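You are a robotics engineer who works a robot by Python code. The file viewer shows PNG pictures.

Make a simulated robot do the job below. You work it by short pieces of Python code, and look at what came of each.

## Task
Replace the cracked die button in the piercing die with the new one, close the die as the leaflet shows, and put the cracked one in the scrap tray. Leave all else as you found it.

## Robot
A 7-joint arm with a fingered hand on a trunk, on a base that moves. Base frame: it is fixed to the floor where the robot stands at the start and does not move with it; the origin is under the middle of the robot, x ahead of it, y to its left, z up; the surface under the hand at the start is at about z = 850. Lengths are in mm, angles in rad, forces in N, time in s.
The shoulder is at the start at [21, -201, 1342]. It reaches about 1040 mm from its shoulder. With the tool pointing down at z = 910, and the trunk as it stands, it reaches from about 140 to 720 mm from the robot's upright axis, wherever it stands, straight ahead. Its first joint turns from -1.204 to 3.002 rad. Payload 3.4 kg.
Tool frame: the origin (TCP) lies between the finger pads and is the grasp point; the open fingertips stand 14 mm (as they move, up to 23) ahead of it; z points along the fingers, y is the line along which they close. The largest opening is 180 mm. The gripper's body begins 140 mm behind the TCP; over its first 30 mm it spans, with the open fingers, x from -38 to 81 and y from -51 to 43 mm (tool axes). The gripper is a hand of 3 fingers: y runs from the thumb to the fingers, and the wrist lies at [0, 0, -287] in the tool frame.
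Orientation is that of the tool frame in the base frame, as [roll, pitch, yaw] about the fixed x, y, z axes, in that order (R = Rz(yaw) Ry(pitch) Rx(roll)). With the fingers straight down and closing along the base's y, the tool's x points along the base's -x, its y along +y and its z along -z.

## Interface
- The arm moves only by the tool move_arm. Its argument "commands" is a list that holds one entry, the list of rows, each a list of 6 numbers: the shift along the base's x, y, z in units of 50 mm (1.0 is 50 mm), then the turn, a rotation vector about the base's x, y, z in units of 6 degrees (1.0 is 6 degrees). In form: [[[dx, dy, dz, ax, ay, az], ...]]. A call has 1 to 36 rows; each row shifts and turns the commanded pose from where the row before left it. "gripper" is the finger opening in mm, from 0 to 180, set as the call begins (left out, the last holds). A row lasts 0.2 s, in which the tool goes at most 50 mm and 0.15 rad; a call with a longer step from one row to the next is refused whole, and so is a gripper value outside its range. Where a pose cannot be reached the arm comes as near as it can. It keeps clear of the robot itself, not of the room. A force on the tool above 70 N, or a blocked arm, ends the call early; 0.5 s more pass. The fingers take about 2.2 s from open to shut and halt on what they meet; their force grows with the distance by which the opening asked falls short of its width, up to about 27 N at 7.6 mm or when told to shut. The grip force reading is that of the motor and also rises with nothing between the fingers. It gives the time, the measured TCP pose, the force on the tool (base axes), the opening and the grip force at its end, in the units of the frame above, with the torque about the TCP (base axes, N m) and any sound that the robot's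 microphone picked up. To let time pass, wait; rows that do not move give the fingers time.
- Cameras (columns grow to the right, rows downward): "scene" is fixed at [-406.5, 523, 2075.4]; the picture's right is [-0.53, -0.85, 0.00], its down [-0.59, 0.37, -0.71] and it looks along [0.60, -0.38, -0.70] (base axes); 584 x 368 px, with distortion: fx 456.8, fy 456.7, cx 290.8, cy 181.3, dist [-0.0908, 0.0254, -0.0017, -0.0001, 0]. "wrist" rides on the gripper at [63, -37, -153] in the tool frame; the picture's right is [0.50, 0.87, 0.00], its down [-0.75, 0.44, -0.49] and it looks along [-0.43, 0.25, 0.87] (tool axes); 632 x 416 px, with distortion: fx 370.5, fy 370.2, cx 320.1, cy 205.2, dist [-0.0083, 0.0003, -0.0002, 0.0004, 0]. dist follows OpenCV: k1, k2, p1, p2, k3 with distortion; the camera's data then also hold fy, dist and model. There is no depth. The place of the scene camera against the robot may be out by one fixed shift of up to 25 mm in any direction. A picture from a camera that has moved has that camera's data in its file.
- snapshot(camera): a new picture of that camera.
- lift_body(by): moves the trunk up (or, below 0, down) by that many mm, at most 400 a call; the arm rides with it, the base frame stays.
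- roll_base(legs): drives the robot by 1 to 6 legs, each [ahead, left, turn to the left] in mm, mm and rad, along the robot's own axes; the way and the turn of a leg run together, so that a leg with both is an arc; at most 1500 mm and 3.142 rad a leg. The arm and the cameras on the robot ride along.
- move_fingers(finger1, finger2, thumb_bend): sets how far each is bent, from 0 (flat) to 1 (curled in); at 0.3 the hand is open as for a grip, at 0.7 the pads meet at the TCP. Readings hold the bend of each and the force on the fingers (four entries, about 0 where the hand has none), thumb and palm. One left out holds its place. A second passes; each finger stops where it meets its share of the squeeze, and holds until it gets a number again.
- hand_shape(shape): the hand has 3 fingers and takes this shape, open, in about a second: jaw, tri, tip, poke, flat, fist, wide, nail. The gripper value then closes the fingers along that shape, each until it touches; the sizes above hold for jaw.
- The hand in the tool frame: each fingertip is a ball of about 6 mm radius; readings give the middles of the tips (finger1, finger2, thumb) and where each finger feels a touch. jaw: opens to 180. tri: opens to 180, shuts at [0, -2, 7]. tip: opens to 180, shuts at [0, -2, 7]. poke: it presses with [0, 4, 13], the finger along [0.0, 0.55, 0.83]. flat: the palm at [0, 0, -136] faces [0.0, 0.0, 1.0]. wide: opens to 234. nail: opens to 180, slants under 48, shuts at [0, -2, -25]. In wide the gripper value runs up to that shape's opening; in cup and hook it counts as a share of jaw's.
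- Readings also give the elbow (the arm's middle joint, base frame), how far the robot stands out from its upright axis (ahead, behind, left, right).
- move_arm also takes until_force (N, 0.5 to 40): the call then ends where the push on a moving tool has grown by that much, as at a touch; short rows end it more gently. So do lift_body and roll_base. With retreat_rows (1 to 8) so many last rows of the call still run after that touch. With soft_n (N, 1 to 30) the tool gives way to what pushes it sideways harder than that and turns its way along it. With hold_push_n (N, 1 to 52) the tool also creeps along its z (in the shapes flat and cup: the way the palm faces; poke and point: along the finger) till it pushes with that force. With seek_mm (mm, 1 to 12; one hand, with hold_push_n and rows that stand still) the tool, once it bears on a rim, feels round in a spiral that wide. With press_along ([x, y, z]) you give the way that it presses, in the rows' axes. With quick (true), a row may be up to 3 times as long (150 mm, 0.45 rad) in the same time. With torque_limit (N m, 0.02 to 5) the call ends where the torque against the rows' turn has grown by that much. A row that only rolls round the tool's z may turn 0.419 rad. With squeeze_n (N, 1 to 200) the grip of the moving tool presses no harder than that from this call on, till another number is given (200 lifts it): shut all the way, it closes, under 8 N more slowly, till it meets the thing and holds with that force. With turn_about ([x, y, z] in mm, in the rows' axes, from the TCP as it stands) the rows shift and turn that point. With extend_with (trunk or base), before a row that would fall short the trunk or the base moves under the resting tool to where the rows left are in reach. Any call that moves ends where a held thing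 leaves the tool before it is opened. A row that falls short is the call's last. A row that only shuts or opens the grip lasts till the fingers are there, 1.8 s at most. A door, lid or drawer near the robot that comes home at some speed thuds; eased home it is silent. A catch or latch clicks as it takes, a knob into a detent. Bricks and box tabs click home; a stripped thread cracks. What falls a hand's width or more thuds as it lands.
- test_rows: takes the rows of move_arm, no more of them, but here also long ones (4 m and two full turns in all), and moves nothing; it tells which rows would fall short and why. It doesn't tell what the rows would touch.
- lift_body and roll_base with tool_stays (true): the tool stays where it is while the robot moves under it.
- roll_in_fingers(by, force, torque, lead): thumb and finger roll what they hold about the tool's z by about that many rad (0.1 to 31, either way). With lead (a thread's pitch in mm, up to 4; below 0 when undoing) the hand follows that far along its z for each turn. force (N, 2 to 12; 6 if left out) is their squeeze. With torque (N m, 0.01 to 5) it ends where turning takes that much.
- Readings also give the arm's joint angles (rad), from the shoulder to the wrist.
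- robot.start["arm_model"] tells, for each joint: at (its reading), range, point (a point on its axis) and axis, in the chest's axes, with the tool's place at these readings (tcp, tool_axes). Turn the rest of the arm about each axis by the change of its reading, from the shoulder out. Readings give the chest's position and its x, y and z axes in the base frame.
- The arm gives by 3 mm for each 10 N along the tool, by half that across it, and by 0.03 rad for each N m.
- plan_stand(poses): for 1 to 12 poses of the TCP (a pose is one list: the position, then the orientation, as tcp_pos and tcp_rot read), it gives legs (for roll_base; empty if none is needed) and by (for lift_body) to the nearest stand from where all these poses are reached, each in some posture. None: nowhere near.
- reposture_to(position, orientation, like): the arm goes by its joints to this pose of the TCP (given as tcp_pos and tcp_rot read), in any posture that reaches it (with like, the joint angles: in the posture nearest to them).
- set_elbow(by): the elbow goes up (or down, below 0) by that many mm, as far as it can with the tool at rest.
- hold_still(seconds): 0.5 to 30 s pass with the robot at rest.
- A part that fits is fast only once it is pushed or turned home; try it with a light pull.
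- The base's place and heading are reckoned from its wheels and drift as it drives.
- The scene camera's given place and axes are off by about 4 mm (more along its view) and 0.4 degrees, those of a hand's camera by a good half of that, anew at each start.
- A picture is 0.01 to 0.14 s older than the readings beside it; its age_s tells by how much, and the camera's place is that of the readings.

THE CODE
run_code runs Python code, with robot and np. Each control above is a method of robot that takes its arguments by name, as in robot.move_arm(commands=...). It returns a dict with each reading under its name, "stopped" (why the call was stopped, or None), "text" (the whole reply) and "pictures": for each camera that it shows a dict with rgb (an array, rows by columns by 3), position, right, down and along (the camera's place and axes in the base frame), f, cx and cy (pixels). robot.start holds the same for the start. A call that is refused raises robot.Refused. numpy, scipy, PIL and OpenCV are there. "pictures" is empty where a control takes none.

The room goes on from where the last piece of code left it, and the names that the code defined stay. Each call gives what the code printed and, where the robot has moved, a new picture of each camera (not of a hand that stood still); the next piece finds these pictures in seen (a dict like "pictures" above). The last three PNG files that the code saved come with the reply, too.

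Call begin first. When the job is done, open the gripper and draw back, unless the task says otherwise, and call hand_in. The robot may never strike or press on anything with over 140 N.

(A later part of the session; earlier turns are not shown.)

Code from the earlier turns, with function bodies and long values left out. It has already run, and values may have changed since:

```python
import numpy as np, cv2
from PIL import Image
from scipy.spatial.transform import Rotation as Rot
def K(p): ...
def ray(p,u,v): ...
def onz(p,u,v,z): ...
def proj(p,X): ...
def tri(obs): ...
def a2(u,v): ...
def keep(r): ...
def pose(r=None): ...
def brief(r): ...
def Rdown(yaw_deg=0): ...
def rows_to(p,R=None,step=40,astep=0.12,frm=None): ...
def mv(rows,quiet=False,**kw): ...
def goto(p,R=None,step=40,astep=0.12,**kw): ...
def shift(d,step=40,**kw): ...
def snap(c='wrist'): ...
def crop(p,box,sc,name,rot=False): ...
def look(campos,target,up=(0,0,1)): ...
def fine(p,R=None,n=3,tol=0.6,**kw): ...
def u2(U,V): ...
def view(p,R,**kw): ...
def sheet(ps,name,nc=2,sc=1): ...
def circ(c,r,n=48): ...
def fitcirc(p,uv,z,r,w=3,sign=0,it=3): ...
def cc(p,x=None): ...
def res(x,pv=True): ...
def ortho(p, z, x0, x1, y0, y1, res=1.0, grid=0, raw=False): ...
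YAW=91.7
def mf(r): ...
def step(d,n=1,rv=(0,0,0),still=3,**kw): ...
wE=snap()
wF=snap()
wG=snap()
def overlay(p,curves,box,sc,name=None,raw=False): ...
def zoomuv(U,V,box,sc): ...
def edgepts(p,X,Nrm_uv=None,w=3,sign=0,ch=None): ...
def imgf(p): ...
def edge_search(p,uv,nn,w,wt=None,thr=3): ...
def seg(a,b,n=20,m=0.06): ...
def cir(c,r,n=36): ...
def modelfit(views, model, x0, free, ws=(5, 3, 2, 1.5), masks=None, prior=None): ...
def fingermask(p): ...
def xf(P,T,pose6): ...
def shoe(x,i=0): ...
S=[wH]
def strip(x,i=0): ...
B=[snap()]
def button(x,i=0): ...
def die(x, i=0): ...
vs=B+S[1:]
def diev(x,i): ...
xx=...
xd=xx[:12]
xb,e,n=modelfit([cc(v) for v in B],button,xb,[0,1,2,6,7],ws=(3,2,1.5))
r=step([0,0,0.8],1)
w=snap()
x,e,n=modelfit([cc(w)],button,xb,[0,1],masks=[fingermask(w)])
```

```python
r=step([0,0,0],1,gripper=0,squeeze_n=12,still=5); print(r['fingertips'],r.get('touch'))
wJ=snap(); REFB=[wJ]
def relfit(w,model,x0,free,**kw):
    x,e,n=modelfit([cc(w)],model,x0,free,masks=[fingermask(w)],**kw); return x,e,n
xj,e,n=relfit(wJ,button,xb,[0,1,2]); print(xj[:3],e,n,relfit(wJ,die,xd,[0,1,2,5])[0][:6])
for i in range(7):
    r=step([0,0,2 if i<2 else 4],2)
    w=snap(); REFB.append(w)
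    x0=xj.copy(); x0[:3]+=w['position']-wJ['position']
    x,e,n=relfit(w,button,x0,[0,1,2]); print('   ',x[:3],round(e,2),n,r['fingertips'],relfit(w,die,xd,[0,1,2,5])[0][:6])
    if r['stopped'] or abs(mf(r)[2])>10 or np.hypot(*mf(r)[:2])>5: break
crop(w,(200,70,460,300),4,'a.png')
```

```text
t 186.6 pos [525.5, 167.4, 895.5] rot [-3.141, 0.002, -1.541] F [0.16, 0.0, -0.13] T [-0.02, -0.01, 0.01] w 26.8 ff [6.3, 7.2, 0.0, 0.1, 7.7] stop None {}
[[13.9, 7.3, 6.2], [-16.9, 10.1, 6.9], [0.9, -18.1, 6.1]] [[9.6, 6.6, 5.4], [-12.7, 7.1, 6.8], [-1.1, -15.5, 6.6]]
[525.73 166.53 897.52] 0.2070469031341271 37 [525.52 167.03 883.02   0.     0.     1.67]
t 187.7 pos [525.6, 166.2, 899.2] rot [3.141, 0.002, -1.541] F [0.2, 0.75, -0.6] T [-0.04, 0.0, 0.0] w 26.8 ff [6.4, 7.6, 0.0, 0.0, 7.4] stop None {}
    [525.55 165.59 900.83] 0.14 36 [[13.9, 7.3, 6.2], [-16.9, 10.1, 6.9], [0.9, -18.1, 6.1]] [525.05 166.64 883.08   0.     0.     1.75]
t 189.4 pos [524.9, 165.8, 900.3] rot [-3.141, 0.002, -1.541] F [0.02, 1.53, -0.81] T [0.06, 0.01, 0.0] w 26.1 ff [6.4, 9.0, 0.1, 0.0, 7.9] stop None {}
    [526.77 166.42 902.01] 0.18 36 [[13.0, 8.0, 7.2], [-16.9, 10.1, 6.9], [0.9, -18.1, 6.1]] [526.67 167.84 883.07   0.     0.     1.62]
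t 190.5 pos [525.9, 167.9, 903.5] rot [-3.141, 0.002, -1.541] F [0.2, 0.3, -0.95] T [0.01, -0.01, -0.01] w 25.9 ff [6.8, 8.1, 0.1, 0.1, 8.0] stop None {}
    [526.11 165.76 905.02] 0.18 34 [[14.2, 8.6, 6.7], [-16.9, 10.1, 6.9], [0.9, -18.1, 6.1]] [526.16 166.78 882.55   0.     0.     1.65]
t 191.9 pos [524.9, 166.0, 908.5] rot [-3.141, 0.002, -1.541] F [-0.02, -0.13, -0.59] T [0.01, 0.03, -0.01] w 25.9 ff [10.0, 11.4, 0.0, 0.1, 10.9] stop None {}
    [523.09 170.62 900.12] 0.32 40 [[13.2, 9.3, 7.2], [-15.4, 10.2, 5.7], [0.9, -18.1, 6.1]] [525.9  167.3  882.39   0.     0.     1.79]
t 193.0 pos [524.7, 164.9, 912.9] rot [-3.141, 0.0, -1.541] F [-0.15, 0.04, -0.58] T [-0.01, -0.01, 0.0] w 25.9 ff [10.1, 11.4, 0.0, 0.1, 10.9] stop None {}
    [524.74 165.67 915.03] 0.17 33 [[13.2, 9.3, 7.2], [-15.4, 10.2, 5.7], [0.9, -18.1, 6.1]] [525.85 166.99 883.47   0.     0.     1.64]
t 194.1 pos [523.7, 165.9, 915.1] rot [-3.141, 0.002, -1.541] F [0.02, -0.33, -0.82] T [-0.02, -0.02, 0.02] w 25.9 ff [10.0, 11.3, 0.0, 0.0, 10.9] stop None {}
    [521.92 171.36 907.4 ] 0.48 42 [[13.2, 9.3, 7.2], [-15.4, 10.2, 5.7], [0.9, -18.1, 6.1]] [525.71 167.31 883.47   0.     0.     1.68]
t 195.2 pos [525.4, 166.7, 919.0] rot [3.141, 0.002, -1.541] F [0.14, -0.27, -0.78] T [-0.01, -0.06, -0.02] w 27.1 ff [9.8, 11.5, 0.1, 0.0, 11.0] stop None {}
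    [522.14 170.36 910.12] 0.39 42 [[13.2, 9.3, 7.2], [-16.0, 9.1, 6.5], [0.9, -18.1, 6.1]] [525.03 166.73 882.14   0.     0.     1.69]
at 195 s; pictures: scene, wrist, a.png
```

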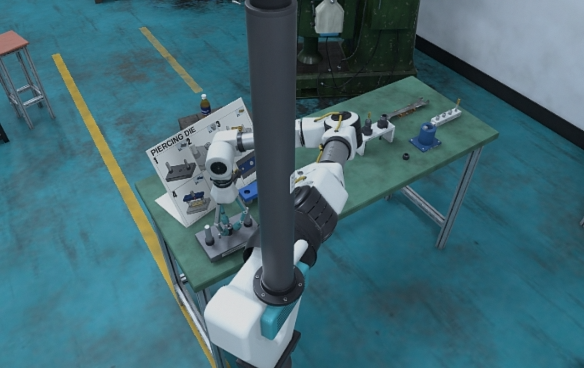

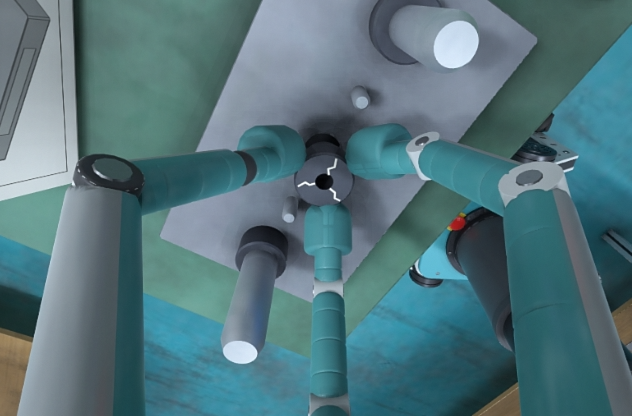

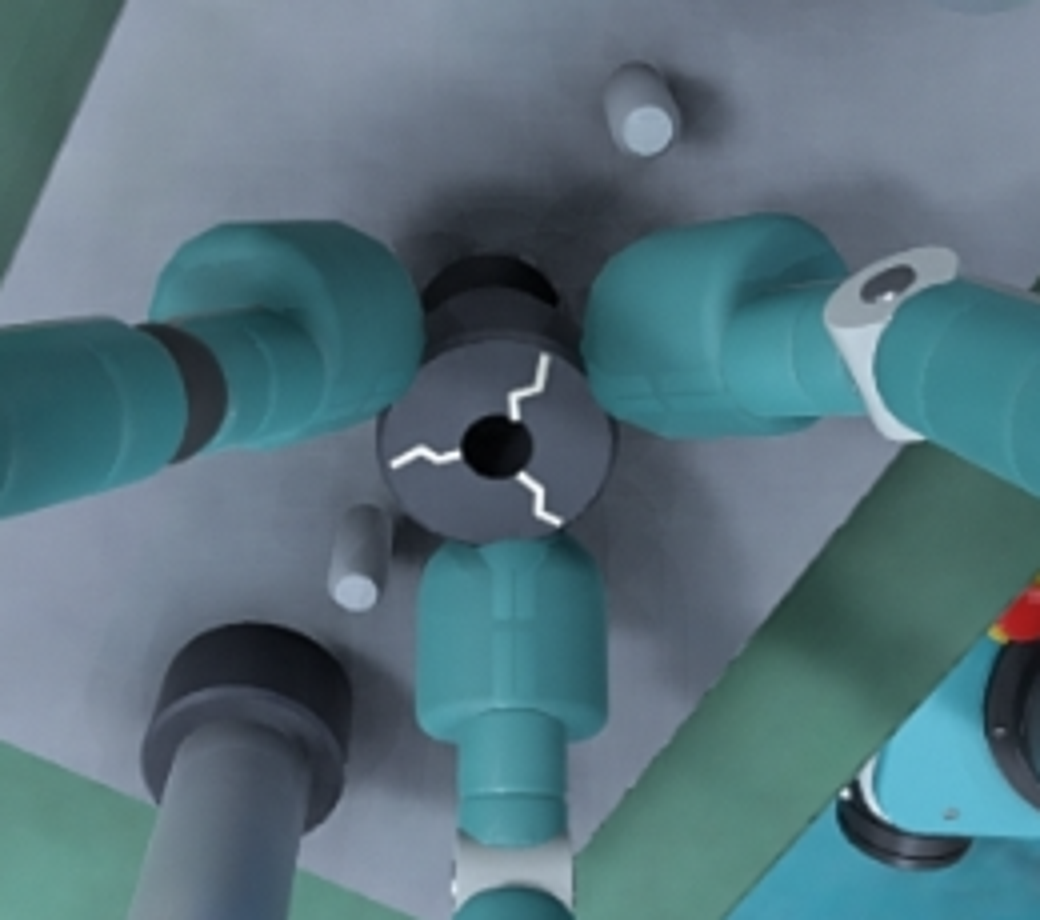

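```python
r=step([0,0,90],5,still=0)
r=step([5,-325,0],12,still=3)
w=snap(); wT=w
Image.fromarray(ortho(w,853,400,700,-320,0,0.4,50)).save('a.png')
print(r['joint angles'])
```

```text
t 196.8 pos [523.8, 164.9, 1009.9] rot [-3.141, 0.0, -1.541] F [0.0, 0.0, -0.4] T [-0.04, -0.02, 0.01] w 26.6 ff [9.7, 11.4, 0.0, 0.1, 10.7] stop None {}
t 200.1 pos [531.0, -159.9, 1009.0] rot [-3.141, 0.002, -1.541] F [-0.07, -0.04, -0.64] T [0.05, 0.02, 0.02] w 26.7 ff [9.6, 11.4, 0.1, 0.0, 10.8] stop None {}
[0.859, 2.014, -1.339, 1.62, -1.285, 1.136, 0.056]
at 200 s; pictures: scene, wrist, a.png
```

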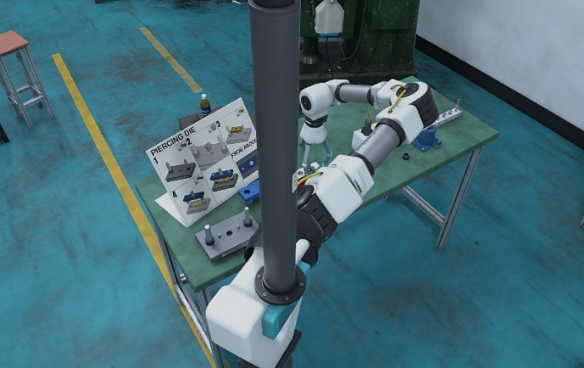

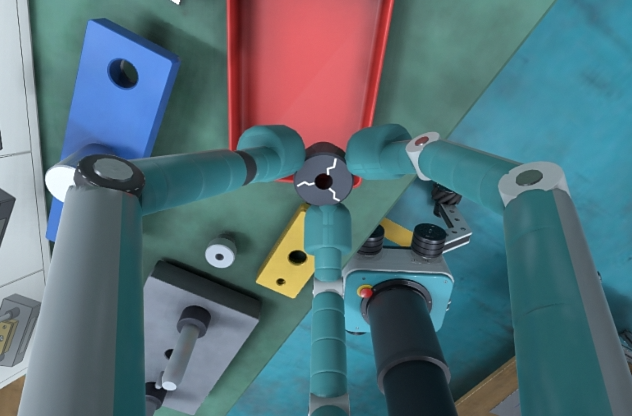

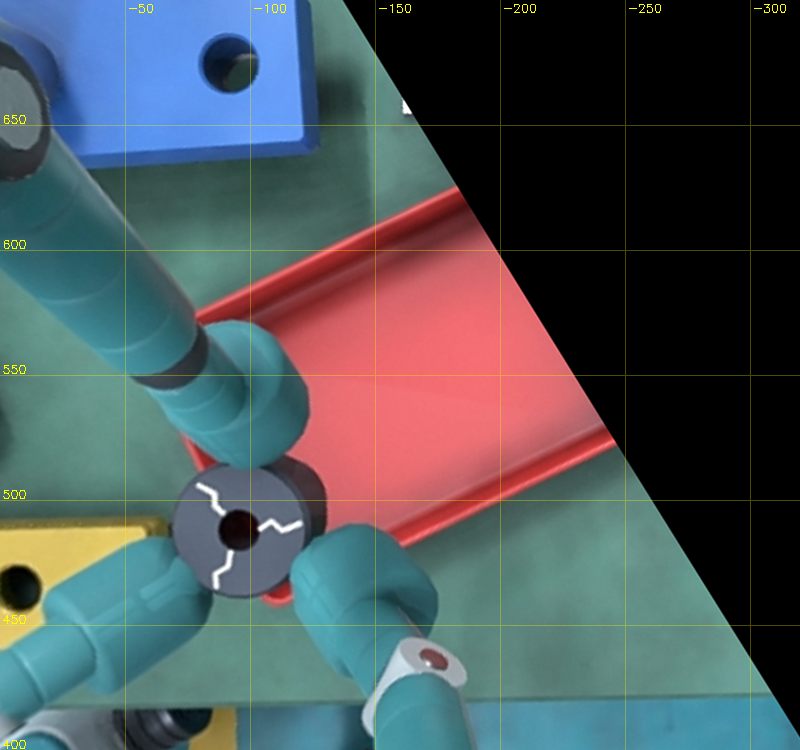

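```python
r=step([16,-7,-100],6,still=0)
r=step([0,0,-15],3,still=0,until_force=2)
r=step([0,0,-20],20,still=0,until_force=1.5)
r=step([0,0,0],1)
wK=snap()
```

```text
t 202.0 pos [545.0, -166.9, 908.9] rot [-3.141, 0.002, -1.541] F [0.0, -0.7, -0.8] T [-0.03, 0.02, 0.0] w 26.4 ff [10.1, 11.4, 0.0, 0.0, 10.6] stop None {}
t 203.1 pos [546.1, -165.5, 895.5] rot [-3.141, 0.002, -1.541] F [0.7, -0.2, -0.9] T [0.02, 0.01, 0.0] w 26.4 ff [10.1, 11.3, 0.0, 0.0, 10.5] stop None {}
t 206.6 pos [546.5, -166.9, 882.8] rot [3.141, 0.002, -1.541] F [-0.2, -0.8, -1.2] T [0.01, 0.0, 0.0] w 26.2 ff [9.9, 11.5, 0.1, 0.1, 10.4] stop stopped in row 15: the force on the tool changed by as much as was asked; the commanded pose now lies on the row's line, as far along as the tool got {}
t 208.0 pos [546.7, -167.2, 882.9] rot [-3.141, 0.0, -1.541] F [0.01, -0.08, 0.16] T [0.01, 0.03, 0.03] w 25.8 ff [9.9, 11.4, 0.0, 0.0, 11.1] stop None {}
at 208 s; pictures: scene, wrist
```

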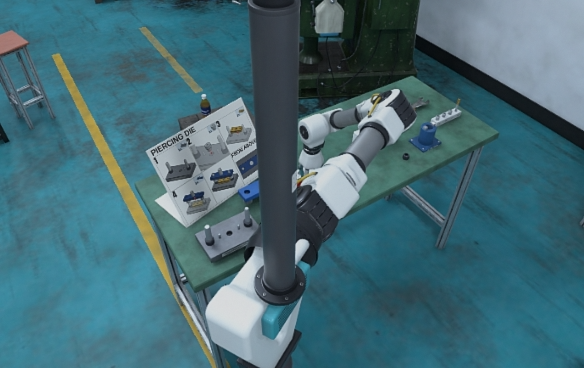

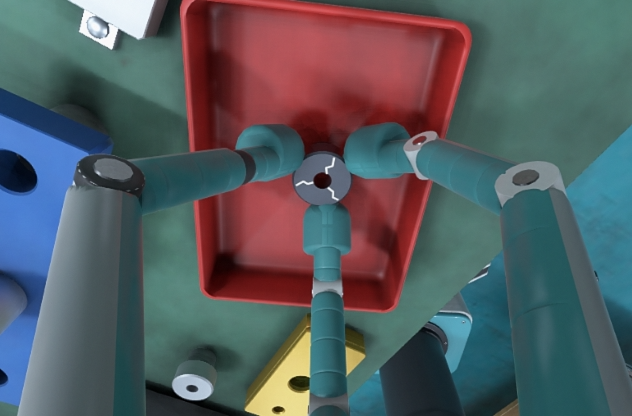

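```python
r=step([0,0,0],1,gripper=42,still=4)
r=step([0,0,30],4,still=0)
wK2=snap()
r=step([0,0,90],4,still=0)
r=goto([526,168,1000],Rdown(YAW))
r=goto([500,205,990],Rdown(YAW)); r=step([0,0,0],1)
wL=snap()
crop(wL,(200,0,460,200),4,'a.png'); crop(wK2,(150,0,500,320),2,'b.png')
```

```text
t 209.9 pos [546.7, -167.1, 882.9] rot [-3.141, 0.002, -1.541] F [0.26, 0.14, 0.16] T [-0.02, 0.01, 0.02] w 43.3 ff [0.0, 0.1, 0.1, 0.1, 0.0] stop None {}
t 211.2 pos [546.6, -168.3, 912.5] rot [-3.141, 0.0, -1.541] F [-0.1, 0.0, -0.8] T [-0.02, -0.01, -0.02] w 43.3 ff [0.0, 0.0, 0.1, 0.0, 0.0] stop None {}
t 212.6 pos [544.8, -166.8, 1002.0] rot [-3.141, 0.002, -1.541] F [0.5, 0.6, 0.0] T [0.02, 0.0, -0.01] w 43.3 ff [0.0, 0.0, 0.1, 0.0, 0.0] stop None {}
t 215.1 pos [526.4, 168.3, 1004.2] rot [-3.141, 0.0, -1.541] F [0.1, -0.2, 0.4] T [0.02, 0.01, -0.02] w 43.3 gf 0.1 stop None
t 216.3 pos [501.3, 205.1, 987.7] rot [-3.141, 0.0, -1.541] F [0.1, -0.3, 0.0] T [-0.01, 0.04, 0.0] w 43.3 gf 0.0 stop None
t 217.2 pos [501.0, 205.2, 987.6] rot [-3.141, 0.002, -1.541] F [0.23, -0.01, -0.12] T [-0.01, -0.02, 0.02] w 43.3 ff [0.1, 0.1, 0.0, 0.1, 0.0] stop None {}
at 217 s; pictures: scene, wrist, a.png, b.png
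```

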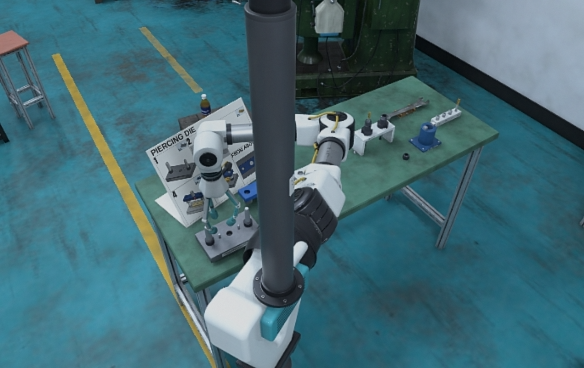

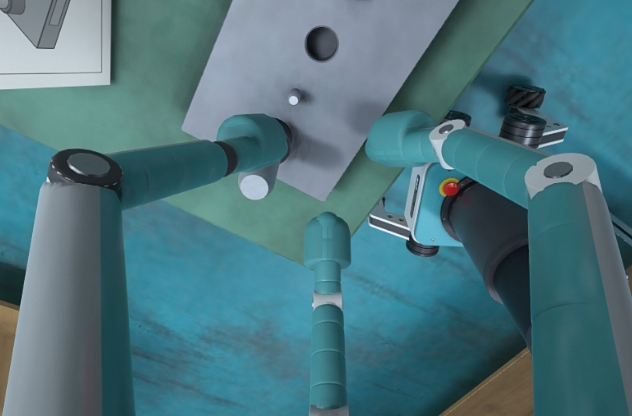

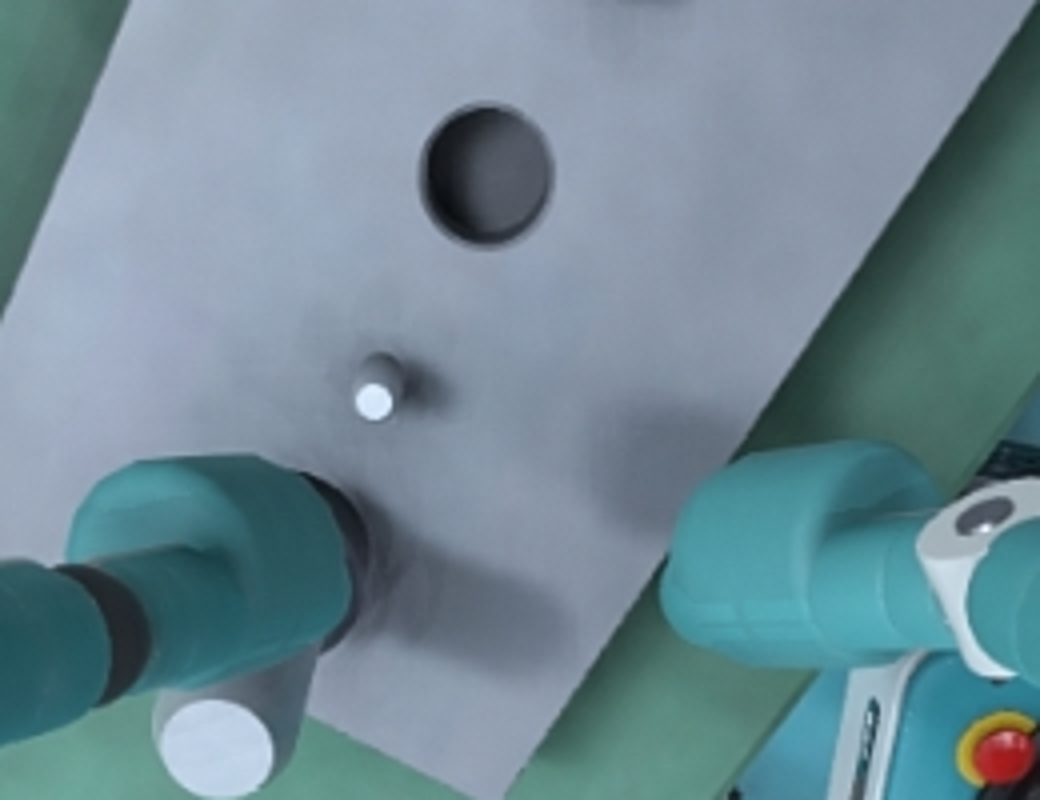

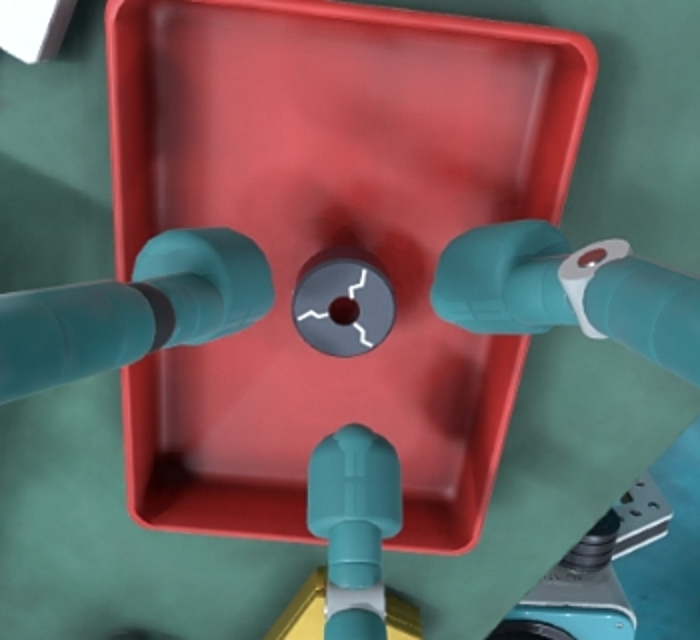

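```python
r=goto([520,150,1010],Rdown(YAW))
N=[view([539,16,1000],Rdown(YAW))]
N.append(view([539,16,915],Rdown(YAW)))
xn=np.array([538.8,15.8,879.5,0,0,0,13.8,4])
for v in N+[wE,wF,wG,wK,wT]:
    try: print(modelfit([cc(v)],button,xn,[0,1,6,7],ws=(4,3,2,1.5))[0][[0,1,2,6,7]])
    except Exception as e: print(e)
xn,e,n=modelfit([cc(v) for v in N+[wE,wF,wG,wK,wT]],button,xn,[0,1,2,6,7],ws=(4,3,2,1.5)); print(xn,e,n)
x,e,n=relfit(N[1],button,xn,[0,1]); print(x[:3]-pose()[0])
overlay(N[1],[button(x)[0]],(200,70,460,300),4,'a.png');
```

```text
t 218.4 pos [521.4, 150.0, 1009.5] rot [3.137, -0.004, -1.542] F [0.3, 0.6, -0.4] T [-0.01, -0.01, 0.03] w 43.3 gf 0.1 stop None
t 220.3 pos [536.3, 16.0, 999.3] rot [-3.141, -0.003, -1.541] F [-0.9, 0.4, 0.7] T [-0.02, -0.02, 0.01] w 43.3 gf 0.1 stop None
    [0.763, 1.801, -1.037, 1.869, -1.494, 1.269, 0.581] [3.7, 308.5, 1339.2] [0.0, 313.8, 0.505]
t 222.0 pos [540.8, 15.7, 915.9] rot [-3.139, 0.006, -1.542] F [0.4, -0.5, 0.3] T [0.03, -0.03, -0.02] w 43.3 gf 0.0 stop None
    [0.679, 1.71, -1.134, 1.794, -1.564, 1.098, 0.585] [3.8, 308.5, 1339.2] [0.1, 313.8, 0.505]
[538.18  14.85 879.5   13.44   3.99]
[537.89  14.38 879.5   13.63   3.91]
[539.41  15.47 879.5   13.49   3.9 ]
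[539.09  12.45 879.5   13.65   3.84]
[538.73  12.58 879.5   13.38   3.92]
[538.28  14.73 879.5   13.34   3.88]
[536.92  12.81 879.5   13.67   3.78]
[537.52  15.12 877.37   0.     0.     0.    13.73   3.92] 0.5155098486563738 335
[ -3.45  -0.58 -38.53]
at 222 s; pictures: scene, wrist, a.png
```

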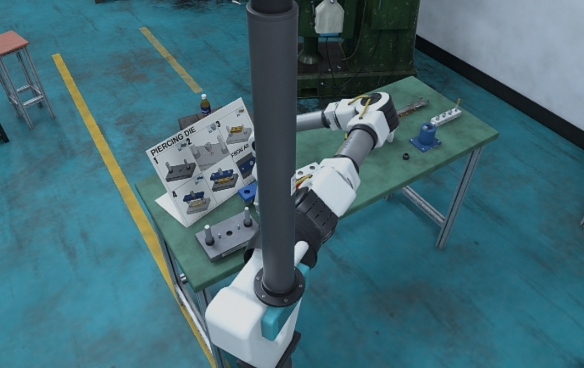

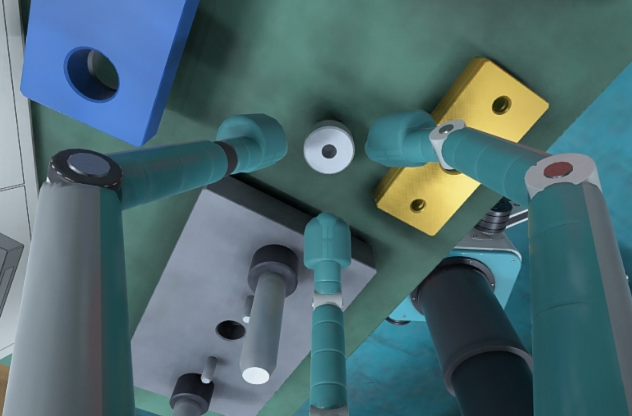

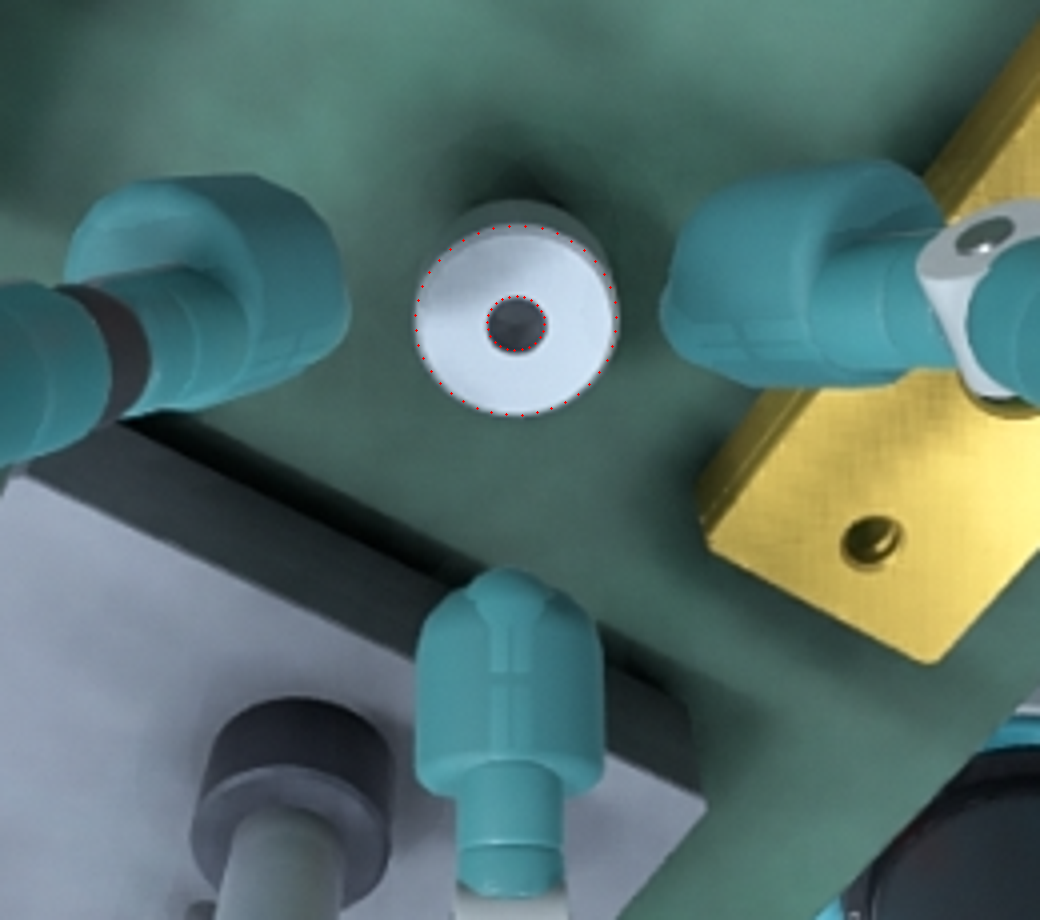

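```python
r=step([-3.2,-0.6,-25],5,still=0,until_force=2)
r=step([0,0,-11.5],6,still=3,until_force=2)
w=snap(); x,e,n=relfit(w,button,xn,[0,1],ws=(4,3,2,1.5)); print(x[:3],e,n,x[:3]-pose()[0],proj(cc(w),x[:3]))
overlay(w,[button(x)[0]],(200,70,460,300),4,'a.png');
```

```text
t 223.5 pos [537.2, 16.0, 890.2] rot [-3.139, 0.006, -1.542] F [0.0, -0.1, -0.7] T [-0.01, 0.02, 0.0] w 43.3 ff [0.0, 0.1, 0.0, 0.1, 0.0] stop None {}
t 225.5 pos [536.4, 16.4, 878.0] rot [-3.139, 0.006, -1.542] F [-0.04, 0.0, -0.4] T [0.01, 0.01, -0.03] w 43.3 ff [0.1, 0.0, 0.0, 0.0, 0.0] stop None {}
[537.29  15.83 877.37] 0.7063168457982918 44 [ 0.89 -0.57 -0.63] [[321.91 176.16]]
at 226 s; pictures: scene, wrist, a.png
```

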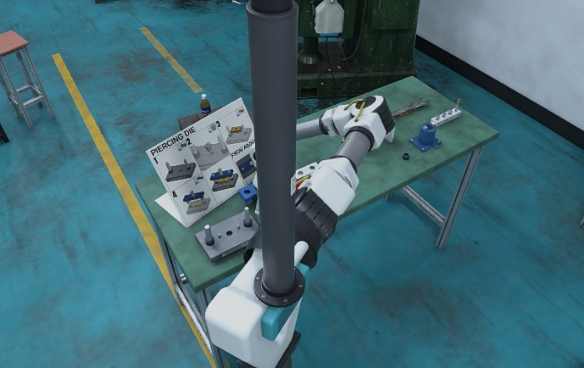

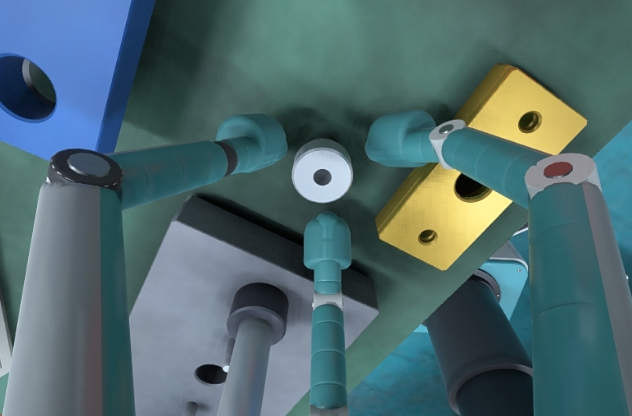

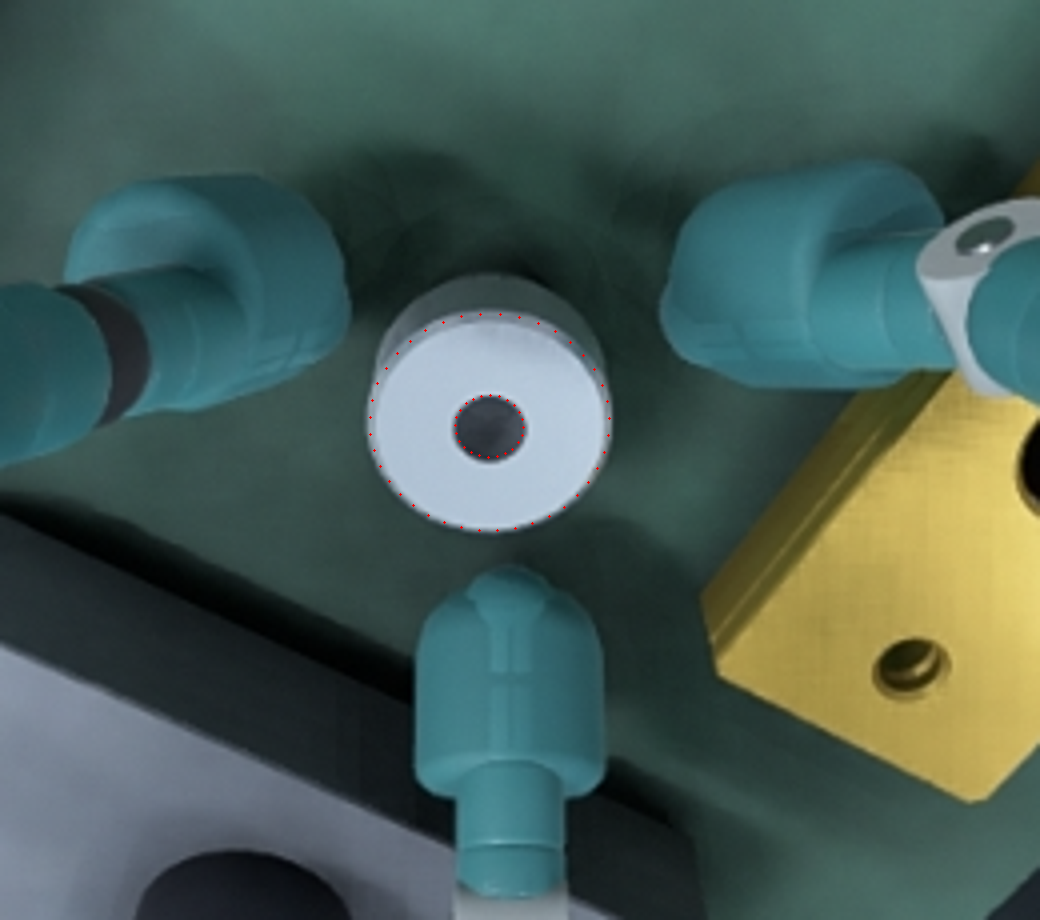

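```python
r=step([0.9,-0.6,22],3,still=0)
r=step([0,0,0],1,gripper=7,still=4); print(r['fingertips'])
r=step([0,0,-14],14,still=0,until_force=1.5)
r=step([0,0,0],1); print(r['fingertips'],r.get('touch'))
```

```text
t 226.6 pos [538.3, 14.1, 900.0] rot [-3.138, 0.006, -1.542] F [0.0, -0.5, -0.2] T [-0.02, 0.02, -0.01] w 43.3 ff [0.0, 0.0, 0.1, 0.1, 0.0] stop None {}
t 228.8 pos [538.2, 14.2, 900.1] rot [-3.139, 0.006, -1.542] F [0.11, 0.13, -0.04] T [0.02, -0.01, 0.02] w 7.3 ff [0.0, 0.1, 0.1, 0.0, 0.0] stop None {}
[[7.4, 5.4, 7.6], [-9.7, 5.2, 6.8], [0.3, -9.8, 6.6]]
t 231.8 pos [538.5, 14.8, 889.3] rot [-3.139, 0.006, -1.542] F [0.1, 0.1, -0.1] T [0.0, 0.02, 0.0] w 8.0 ff [0.4, 0.2, 0.0, 0.0, 0.0] stop stopped in row 12: the force on the tool changed by as much as was asked; the commanded pose now lies on the row's line, as far along as the tool got {}
t 232.7 pos [538.6, 14.7, 890.8] rot [-3.139, 0.006, -1.542] F [-0.29, -0.08, 0.01] T [-0.02, 0.0, 0.0] w 8.1 ff [0.0, 0.0, 0.0, 0.1, 0.0] stop None {}
[[8.8, 4.9, 6.5], [-9.7, 5.2, 6.8], [0.3, -9.8, 6.6]] None
at 233 s; pictures: scene, wrist
```

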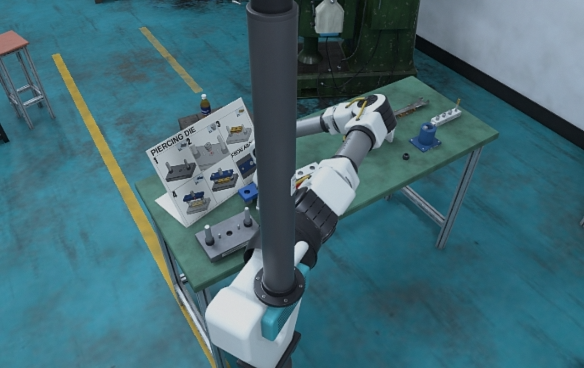

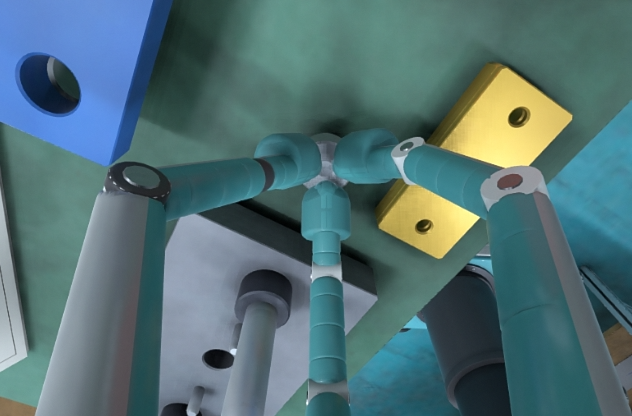

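```python
r=step([0,0,5],1,still=0)
r=step([0,0,0],1,gripper=42,still=4)
r=step([-0.4,0.4,-16.2],6,still=3,until_force=2)
w=snap(); x,e,n=relfit(w,button,xn,[0,1],ws=(4,3,2,1.5)); d=x[:3]-pose()[0]; print(x[:3],e,n,d,proj(cc(w),x[:3]))
if np.hypot(*d[:2])>0.7: r=step([d[0],d[1],0],1)
r=step([0,0,0],1,gripper=0,squeeze_n=12,still=6); print(r['fingertips'],r.get('touch'))
wM=snap()
r=step([0,0,12],4)
wM2=snap()
sheet([wM['rgb'][90:270,220:430],wM2['rgb'][90:270,220:430],wJ['rgb'][90:270,220:430],REFB[-1]['rgb'][90:270,220:430]],'a.png',2,3)
```

```text
t 233.4 pos [537.5, 15.4, 896.0] rot [-3.138, 0.006, -1.542] F [-0.8, 0.5, 0.2] T [0.0, 0.03, 0.03] w 8.1 ff [0.0, 0.0, 0.1, 0.1, 0.0] stop None {}
t 235.0 pos [537.5, 15.5, 896.0] rot [-3.139, 0.006, -1.542] F [0.16, 0.05, -0.06] T [0.01, 0.0, 0.04] w 42.5 ff [0.0, 0.0, 0.1, 0.0, 0.0] stop None {}
t 237.0 pos [537.3, 15.4, 879.5] rot [-3.139, 0.006, -1.542] F [0.12, 0.06, -0.03] T [0.05, -0.01, 0.02] w 42.5 ff [0.2, 0.1, 0.0, 0.0, 0.0] stop None {}
[539.16  15.92 877.37] 0.6757582646395546 42 [ 1.86  0.52 -2.13] [[323.8  176.04]]
t 237.9 pos [538.5, 15.5, 879.1] rot [-3.139, 0.006, -1.542] F [0.06, 0.0, 0.08] T [0.0, -0.01, -0.03] w 42.5 ff [0.1, 0.0, 0.0, 0.1, 0.0] stop None {}
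t 240.1 pos [538.6, 15.5, 878.9] rot [-3.139, 0.006, -1.542] F [0.03, 0.11, 0.24] T [0.02, 0.03, 0.03] w 24.9 ff [11.3, 11.1, 0.0, 0.1, 10.2] stop None {}
[[16.4, 8.6, 7.2], [-15.1, 8.2, 6.7], [-0.5, -15.3, 6.0]] [[12.6, 6.7, 7.1], [-12.0, 7.9, 7.8], [-0.3, -12.6, 6.1]]
t 241.6 pos [539.8, 15.0, 891.7] rot [-3.139, 0.006, -1.542] F [0.21, -0.15, -1.29] T [0.0, -0.01, -0.02] w 24.9 ff [11.7, 11.6, 0.0, 0.0, 9.5] stop None {}
at 242 s; pictures: scene, wrist, a.png
```

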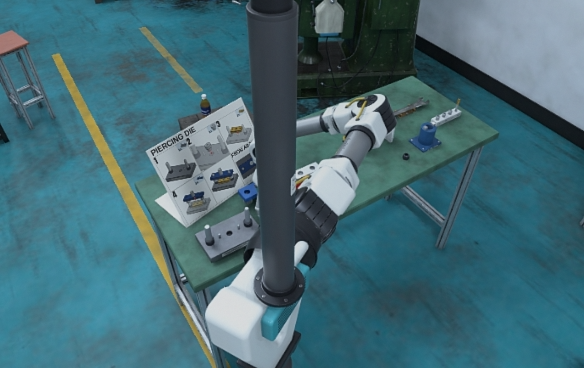

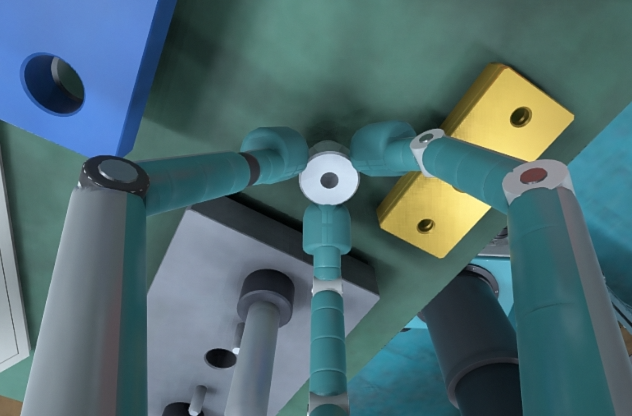

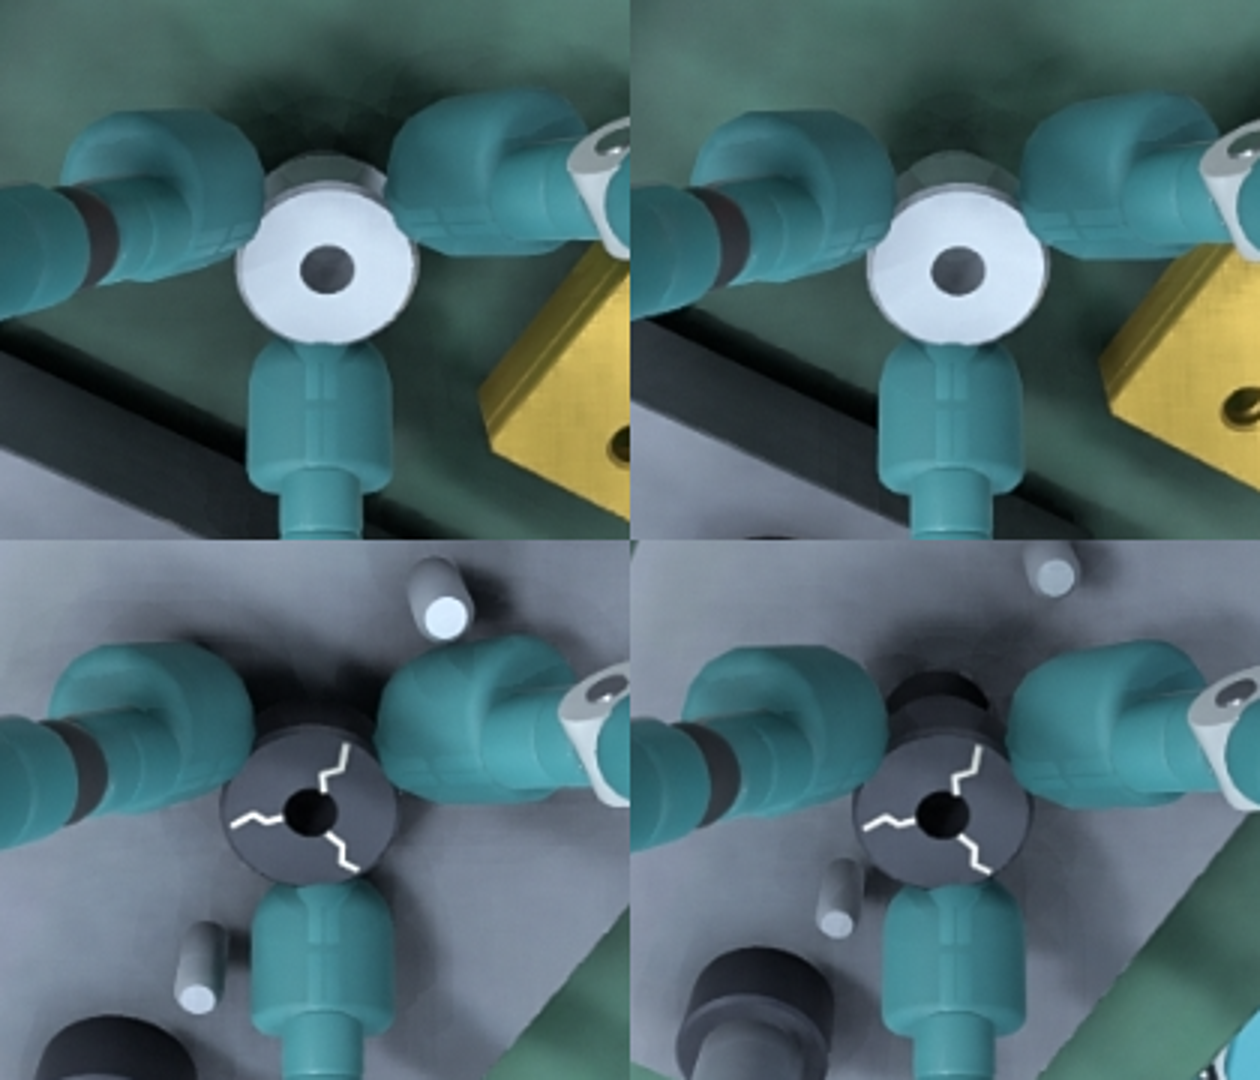

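```python
r=step([0,0,115],6,still=0)
r=goto([527.5,167.5,1005],Rdown(YAW))
r=goto([527.5,167.5,925],Rdown(YAW),step=15); r=step([0,0,0],1)
def campt(w,X):
    q=cc(w); X=np.array(X)-q['position']; return np.array([X@q['right'],X@q['down'],X@q['along']])
def worldpt(w,c):
    q=cc(w); return q['position']+q['right']*c[0]+q['down']*c[1]+q['along']*c[2]
def hole(x,i=0):
    return xf(*cir([0,0,0],x[6],30),x[:6])
xh,e,n=modelfit([cc(wM)],hole,[539,15.5,877.3,0,0,0,4],[0,1,6],ws=(3,2,1.5)); print(xh,e,n)
depthB=campt(wM,xh[:3])[2]
def held_button(w):
    x0=np.r_[worldpt(w,campt(wM,xh[:3])),0,0,0,4]
    x,e,n=modelfit([cc(w)],hole,x0,[0,1,6],ws=(3,2,1.5)); return x
def diefit(w,free=(0,1,2,3,4,5)):
    x,e,n=relfit(w,die,xd,[0,1,2,5],ws=(6,4,3)); x,e,n=relfit(w,die,x,free,ws=(3,2,1.5)); return x,e,n
def btn_off(show=True):
    w=snap(); b=held_button(w); x,e,n=diefit(w)
    Rd=Rot.from_euler('xyz',x[3:6],degrees=True); up=Rd.apply([0,0,1]); d=b[:3]-x[:3]; h=d@up; lat=d-h*up
    print('die',x[:6],round(e,2),n,'btn',b[:3],round(b[6],2),'top over base',round(h,2),'lat',lat[:2])
    return w,lat,h,x,b
w,lat,h,x,b=btn_off()
overlay(w,[hole(b)[0],die(x)[0],circ(x[:3],10.5)],(130,0,560,400),3,'a.png');
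for v in (wJ,REFB[1],REFB[3]):
    xx,e,n=diefit(v); bb=modelfit([cc(v)],hole,np.r_[worldpt(v,campt(wJ,[525.5,167,894.3])),0,0,0,4],[0,1,6])[0]; print(xx[:6],bb[:3]-xx[:3],bb[6])
```

```text
t 243.4 pos [538.2, 14.9, 1006.2] rot [-3.139, 0.006, -1.542] F [0.3, -1.4, -1.8] T [-0.03, -0.02, 0.03] w 24.6 ff [12.0, 12.0, 0.1, 0.0, 9.3] stop None {}
t 245.0 pos [528.3, 166.4, 1005.6] rot [3.139, 0.0, -1.54] F [0.0, -0.7, 0.3] T [-0.01, -0.02, 0.02] w 25.0 gf 11.9 stop None
t 246.7 pos [528.1, 167.5, 925.2] rot [-3.14, -0.004, -1.542] F [0.5, 0.1, 0.0] T [0.0, 0.02, -0.04] w 24.7 gf 12.2 stop None
t 247.6 pos [527.9, 167.8, 924.9] rot [-3.14, -0.004, -1.542] F [-0.19, -0.18, -0.86] T [-0.02, 0.02, 0.02] w 24.7 ff [12.5, 12.3, 0.1, 0.0, 8.2] stop None {}
[537.73  16.27 877.3    0.     0.     0.     4.  ] 0.5484253582678387 15
die [524.03 166.64 882.74  -0.05   0.16   1.67] 0.1 97 btn [526.51 167.93 923.2 ] 3.89 top over base 40.47 lat [2.37 1.26]
[525.48 167.06 882.99   0.04   0.04   1.64] [-0.6   0.9  11.28] 4.106012035054477
[525.03 166.66 883.07   0.02   0.02   1.73] [-0.47  0.57 13.91] 4.1169659185889405
[526.21 166.72 882.61  -0.06  -0.03   1.68] [-0.75  0.19 19.81] 4.112027163900773
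at 248 s; pictures: scene, wrist, a.png
```

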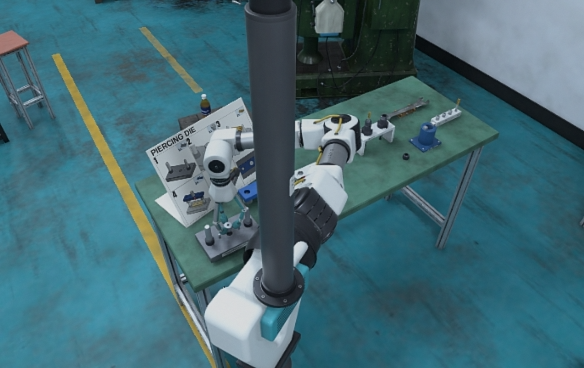

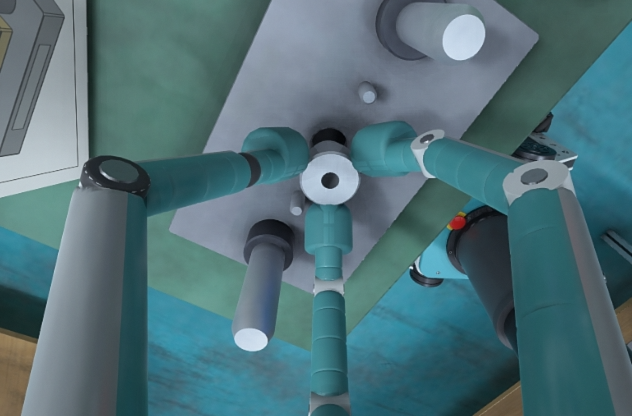

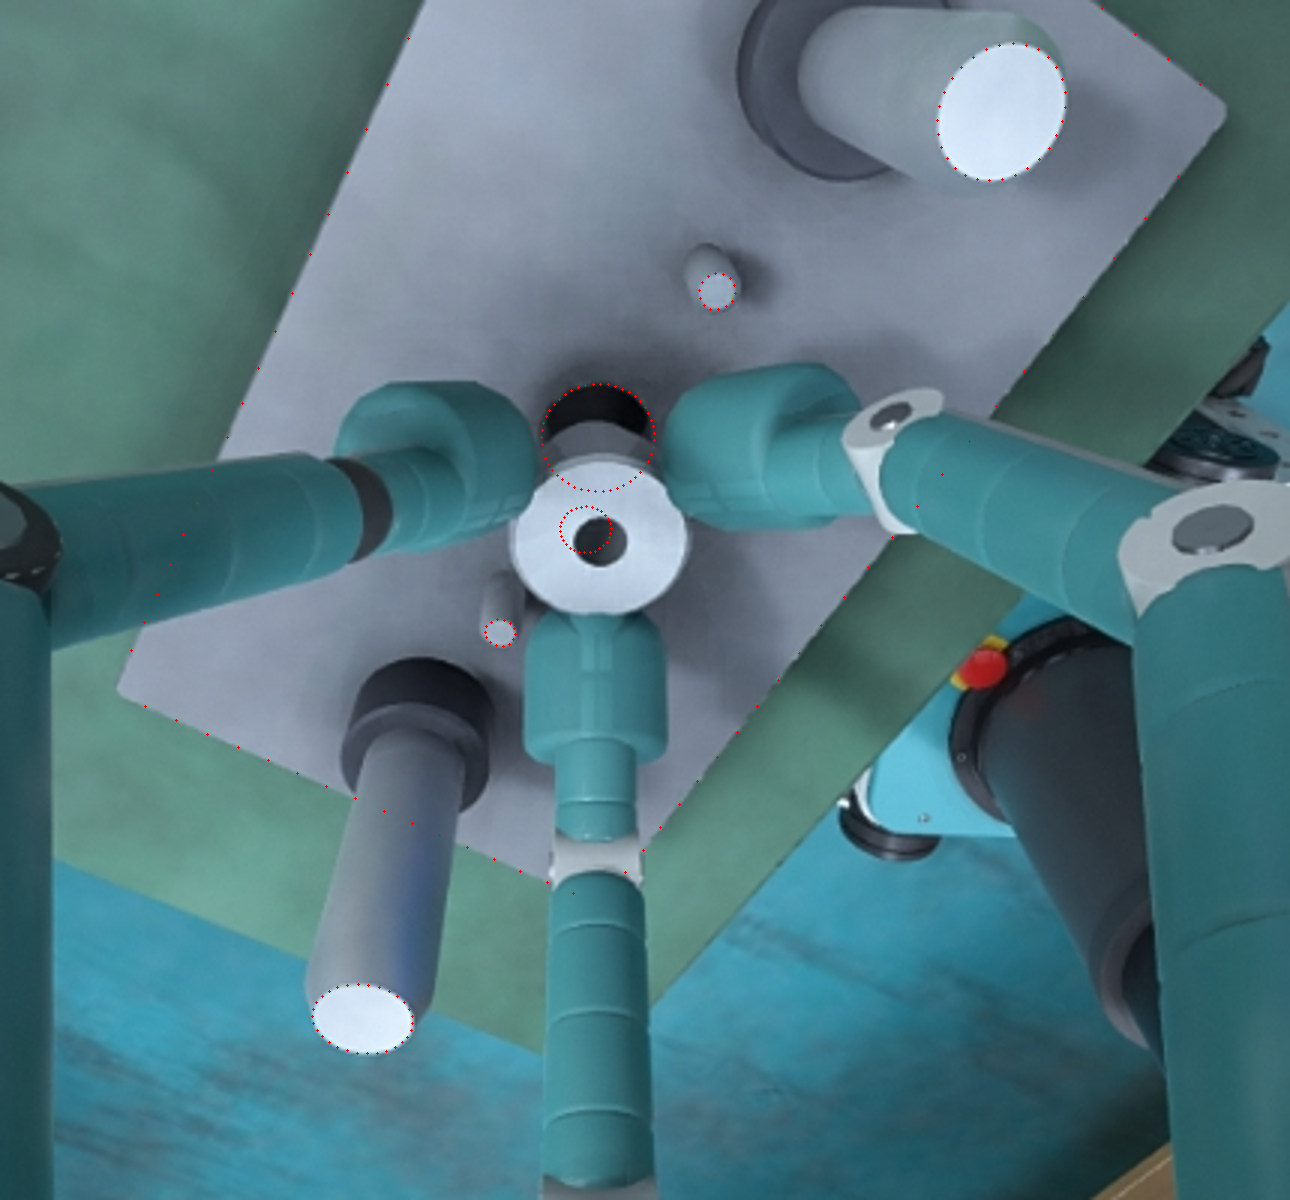

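```python
x0=np.r_[onz(cc(wM),329,180,877.3),0,0,0,4]
xh,e,n=modelfit([cc(wM)],hole,x0,[0,1,6],ws=(3,2,1.5)); print(xh,e,n)
w,lat,h,x,b=btn_off()
overlay(w,[hole(b)[0],circ(b[:3],14),die(x)[0],circ(x[:3],10.5)],(230,80,430,260),5,'a.png');
xl,e,n=diefit(wL); hh,e,n=modelfit([cc(wL)],hole,np.r_[xl[:3],0,0,0,10.5],[0,1,6],ws=(3,2,1.5)); print(xl[:6],hh[:3]-xl[:3],hh[6],e,n)
```

```text
[535.32  15.25 877.3    0.     0.     0.     4.16] 0.025044902515820713 30
die [524.03 166.64 882.74  -0.04   0.16   1.66] 0.09 101 btn [523.45 168.48 923.22] 4.14 top over base 40.48 lat [-0.69  1.81]
[524.83 168.26 882.13  -0.09   0.02   1.7 ] [ 0.1  -0.22  0.  ] 10.420628521915908 0.3042999729133121 30
at 248 s; pictures: a.png
```

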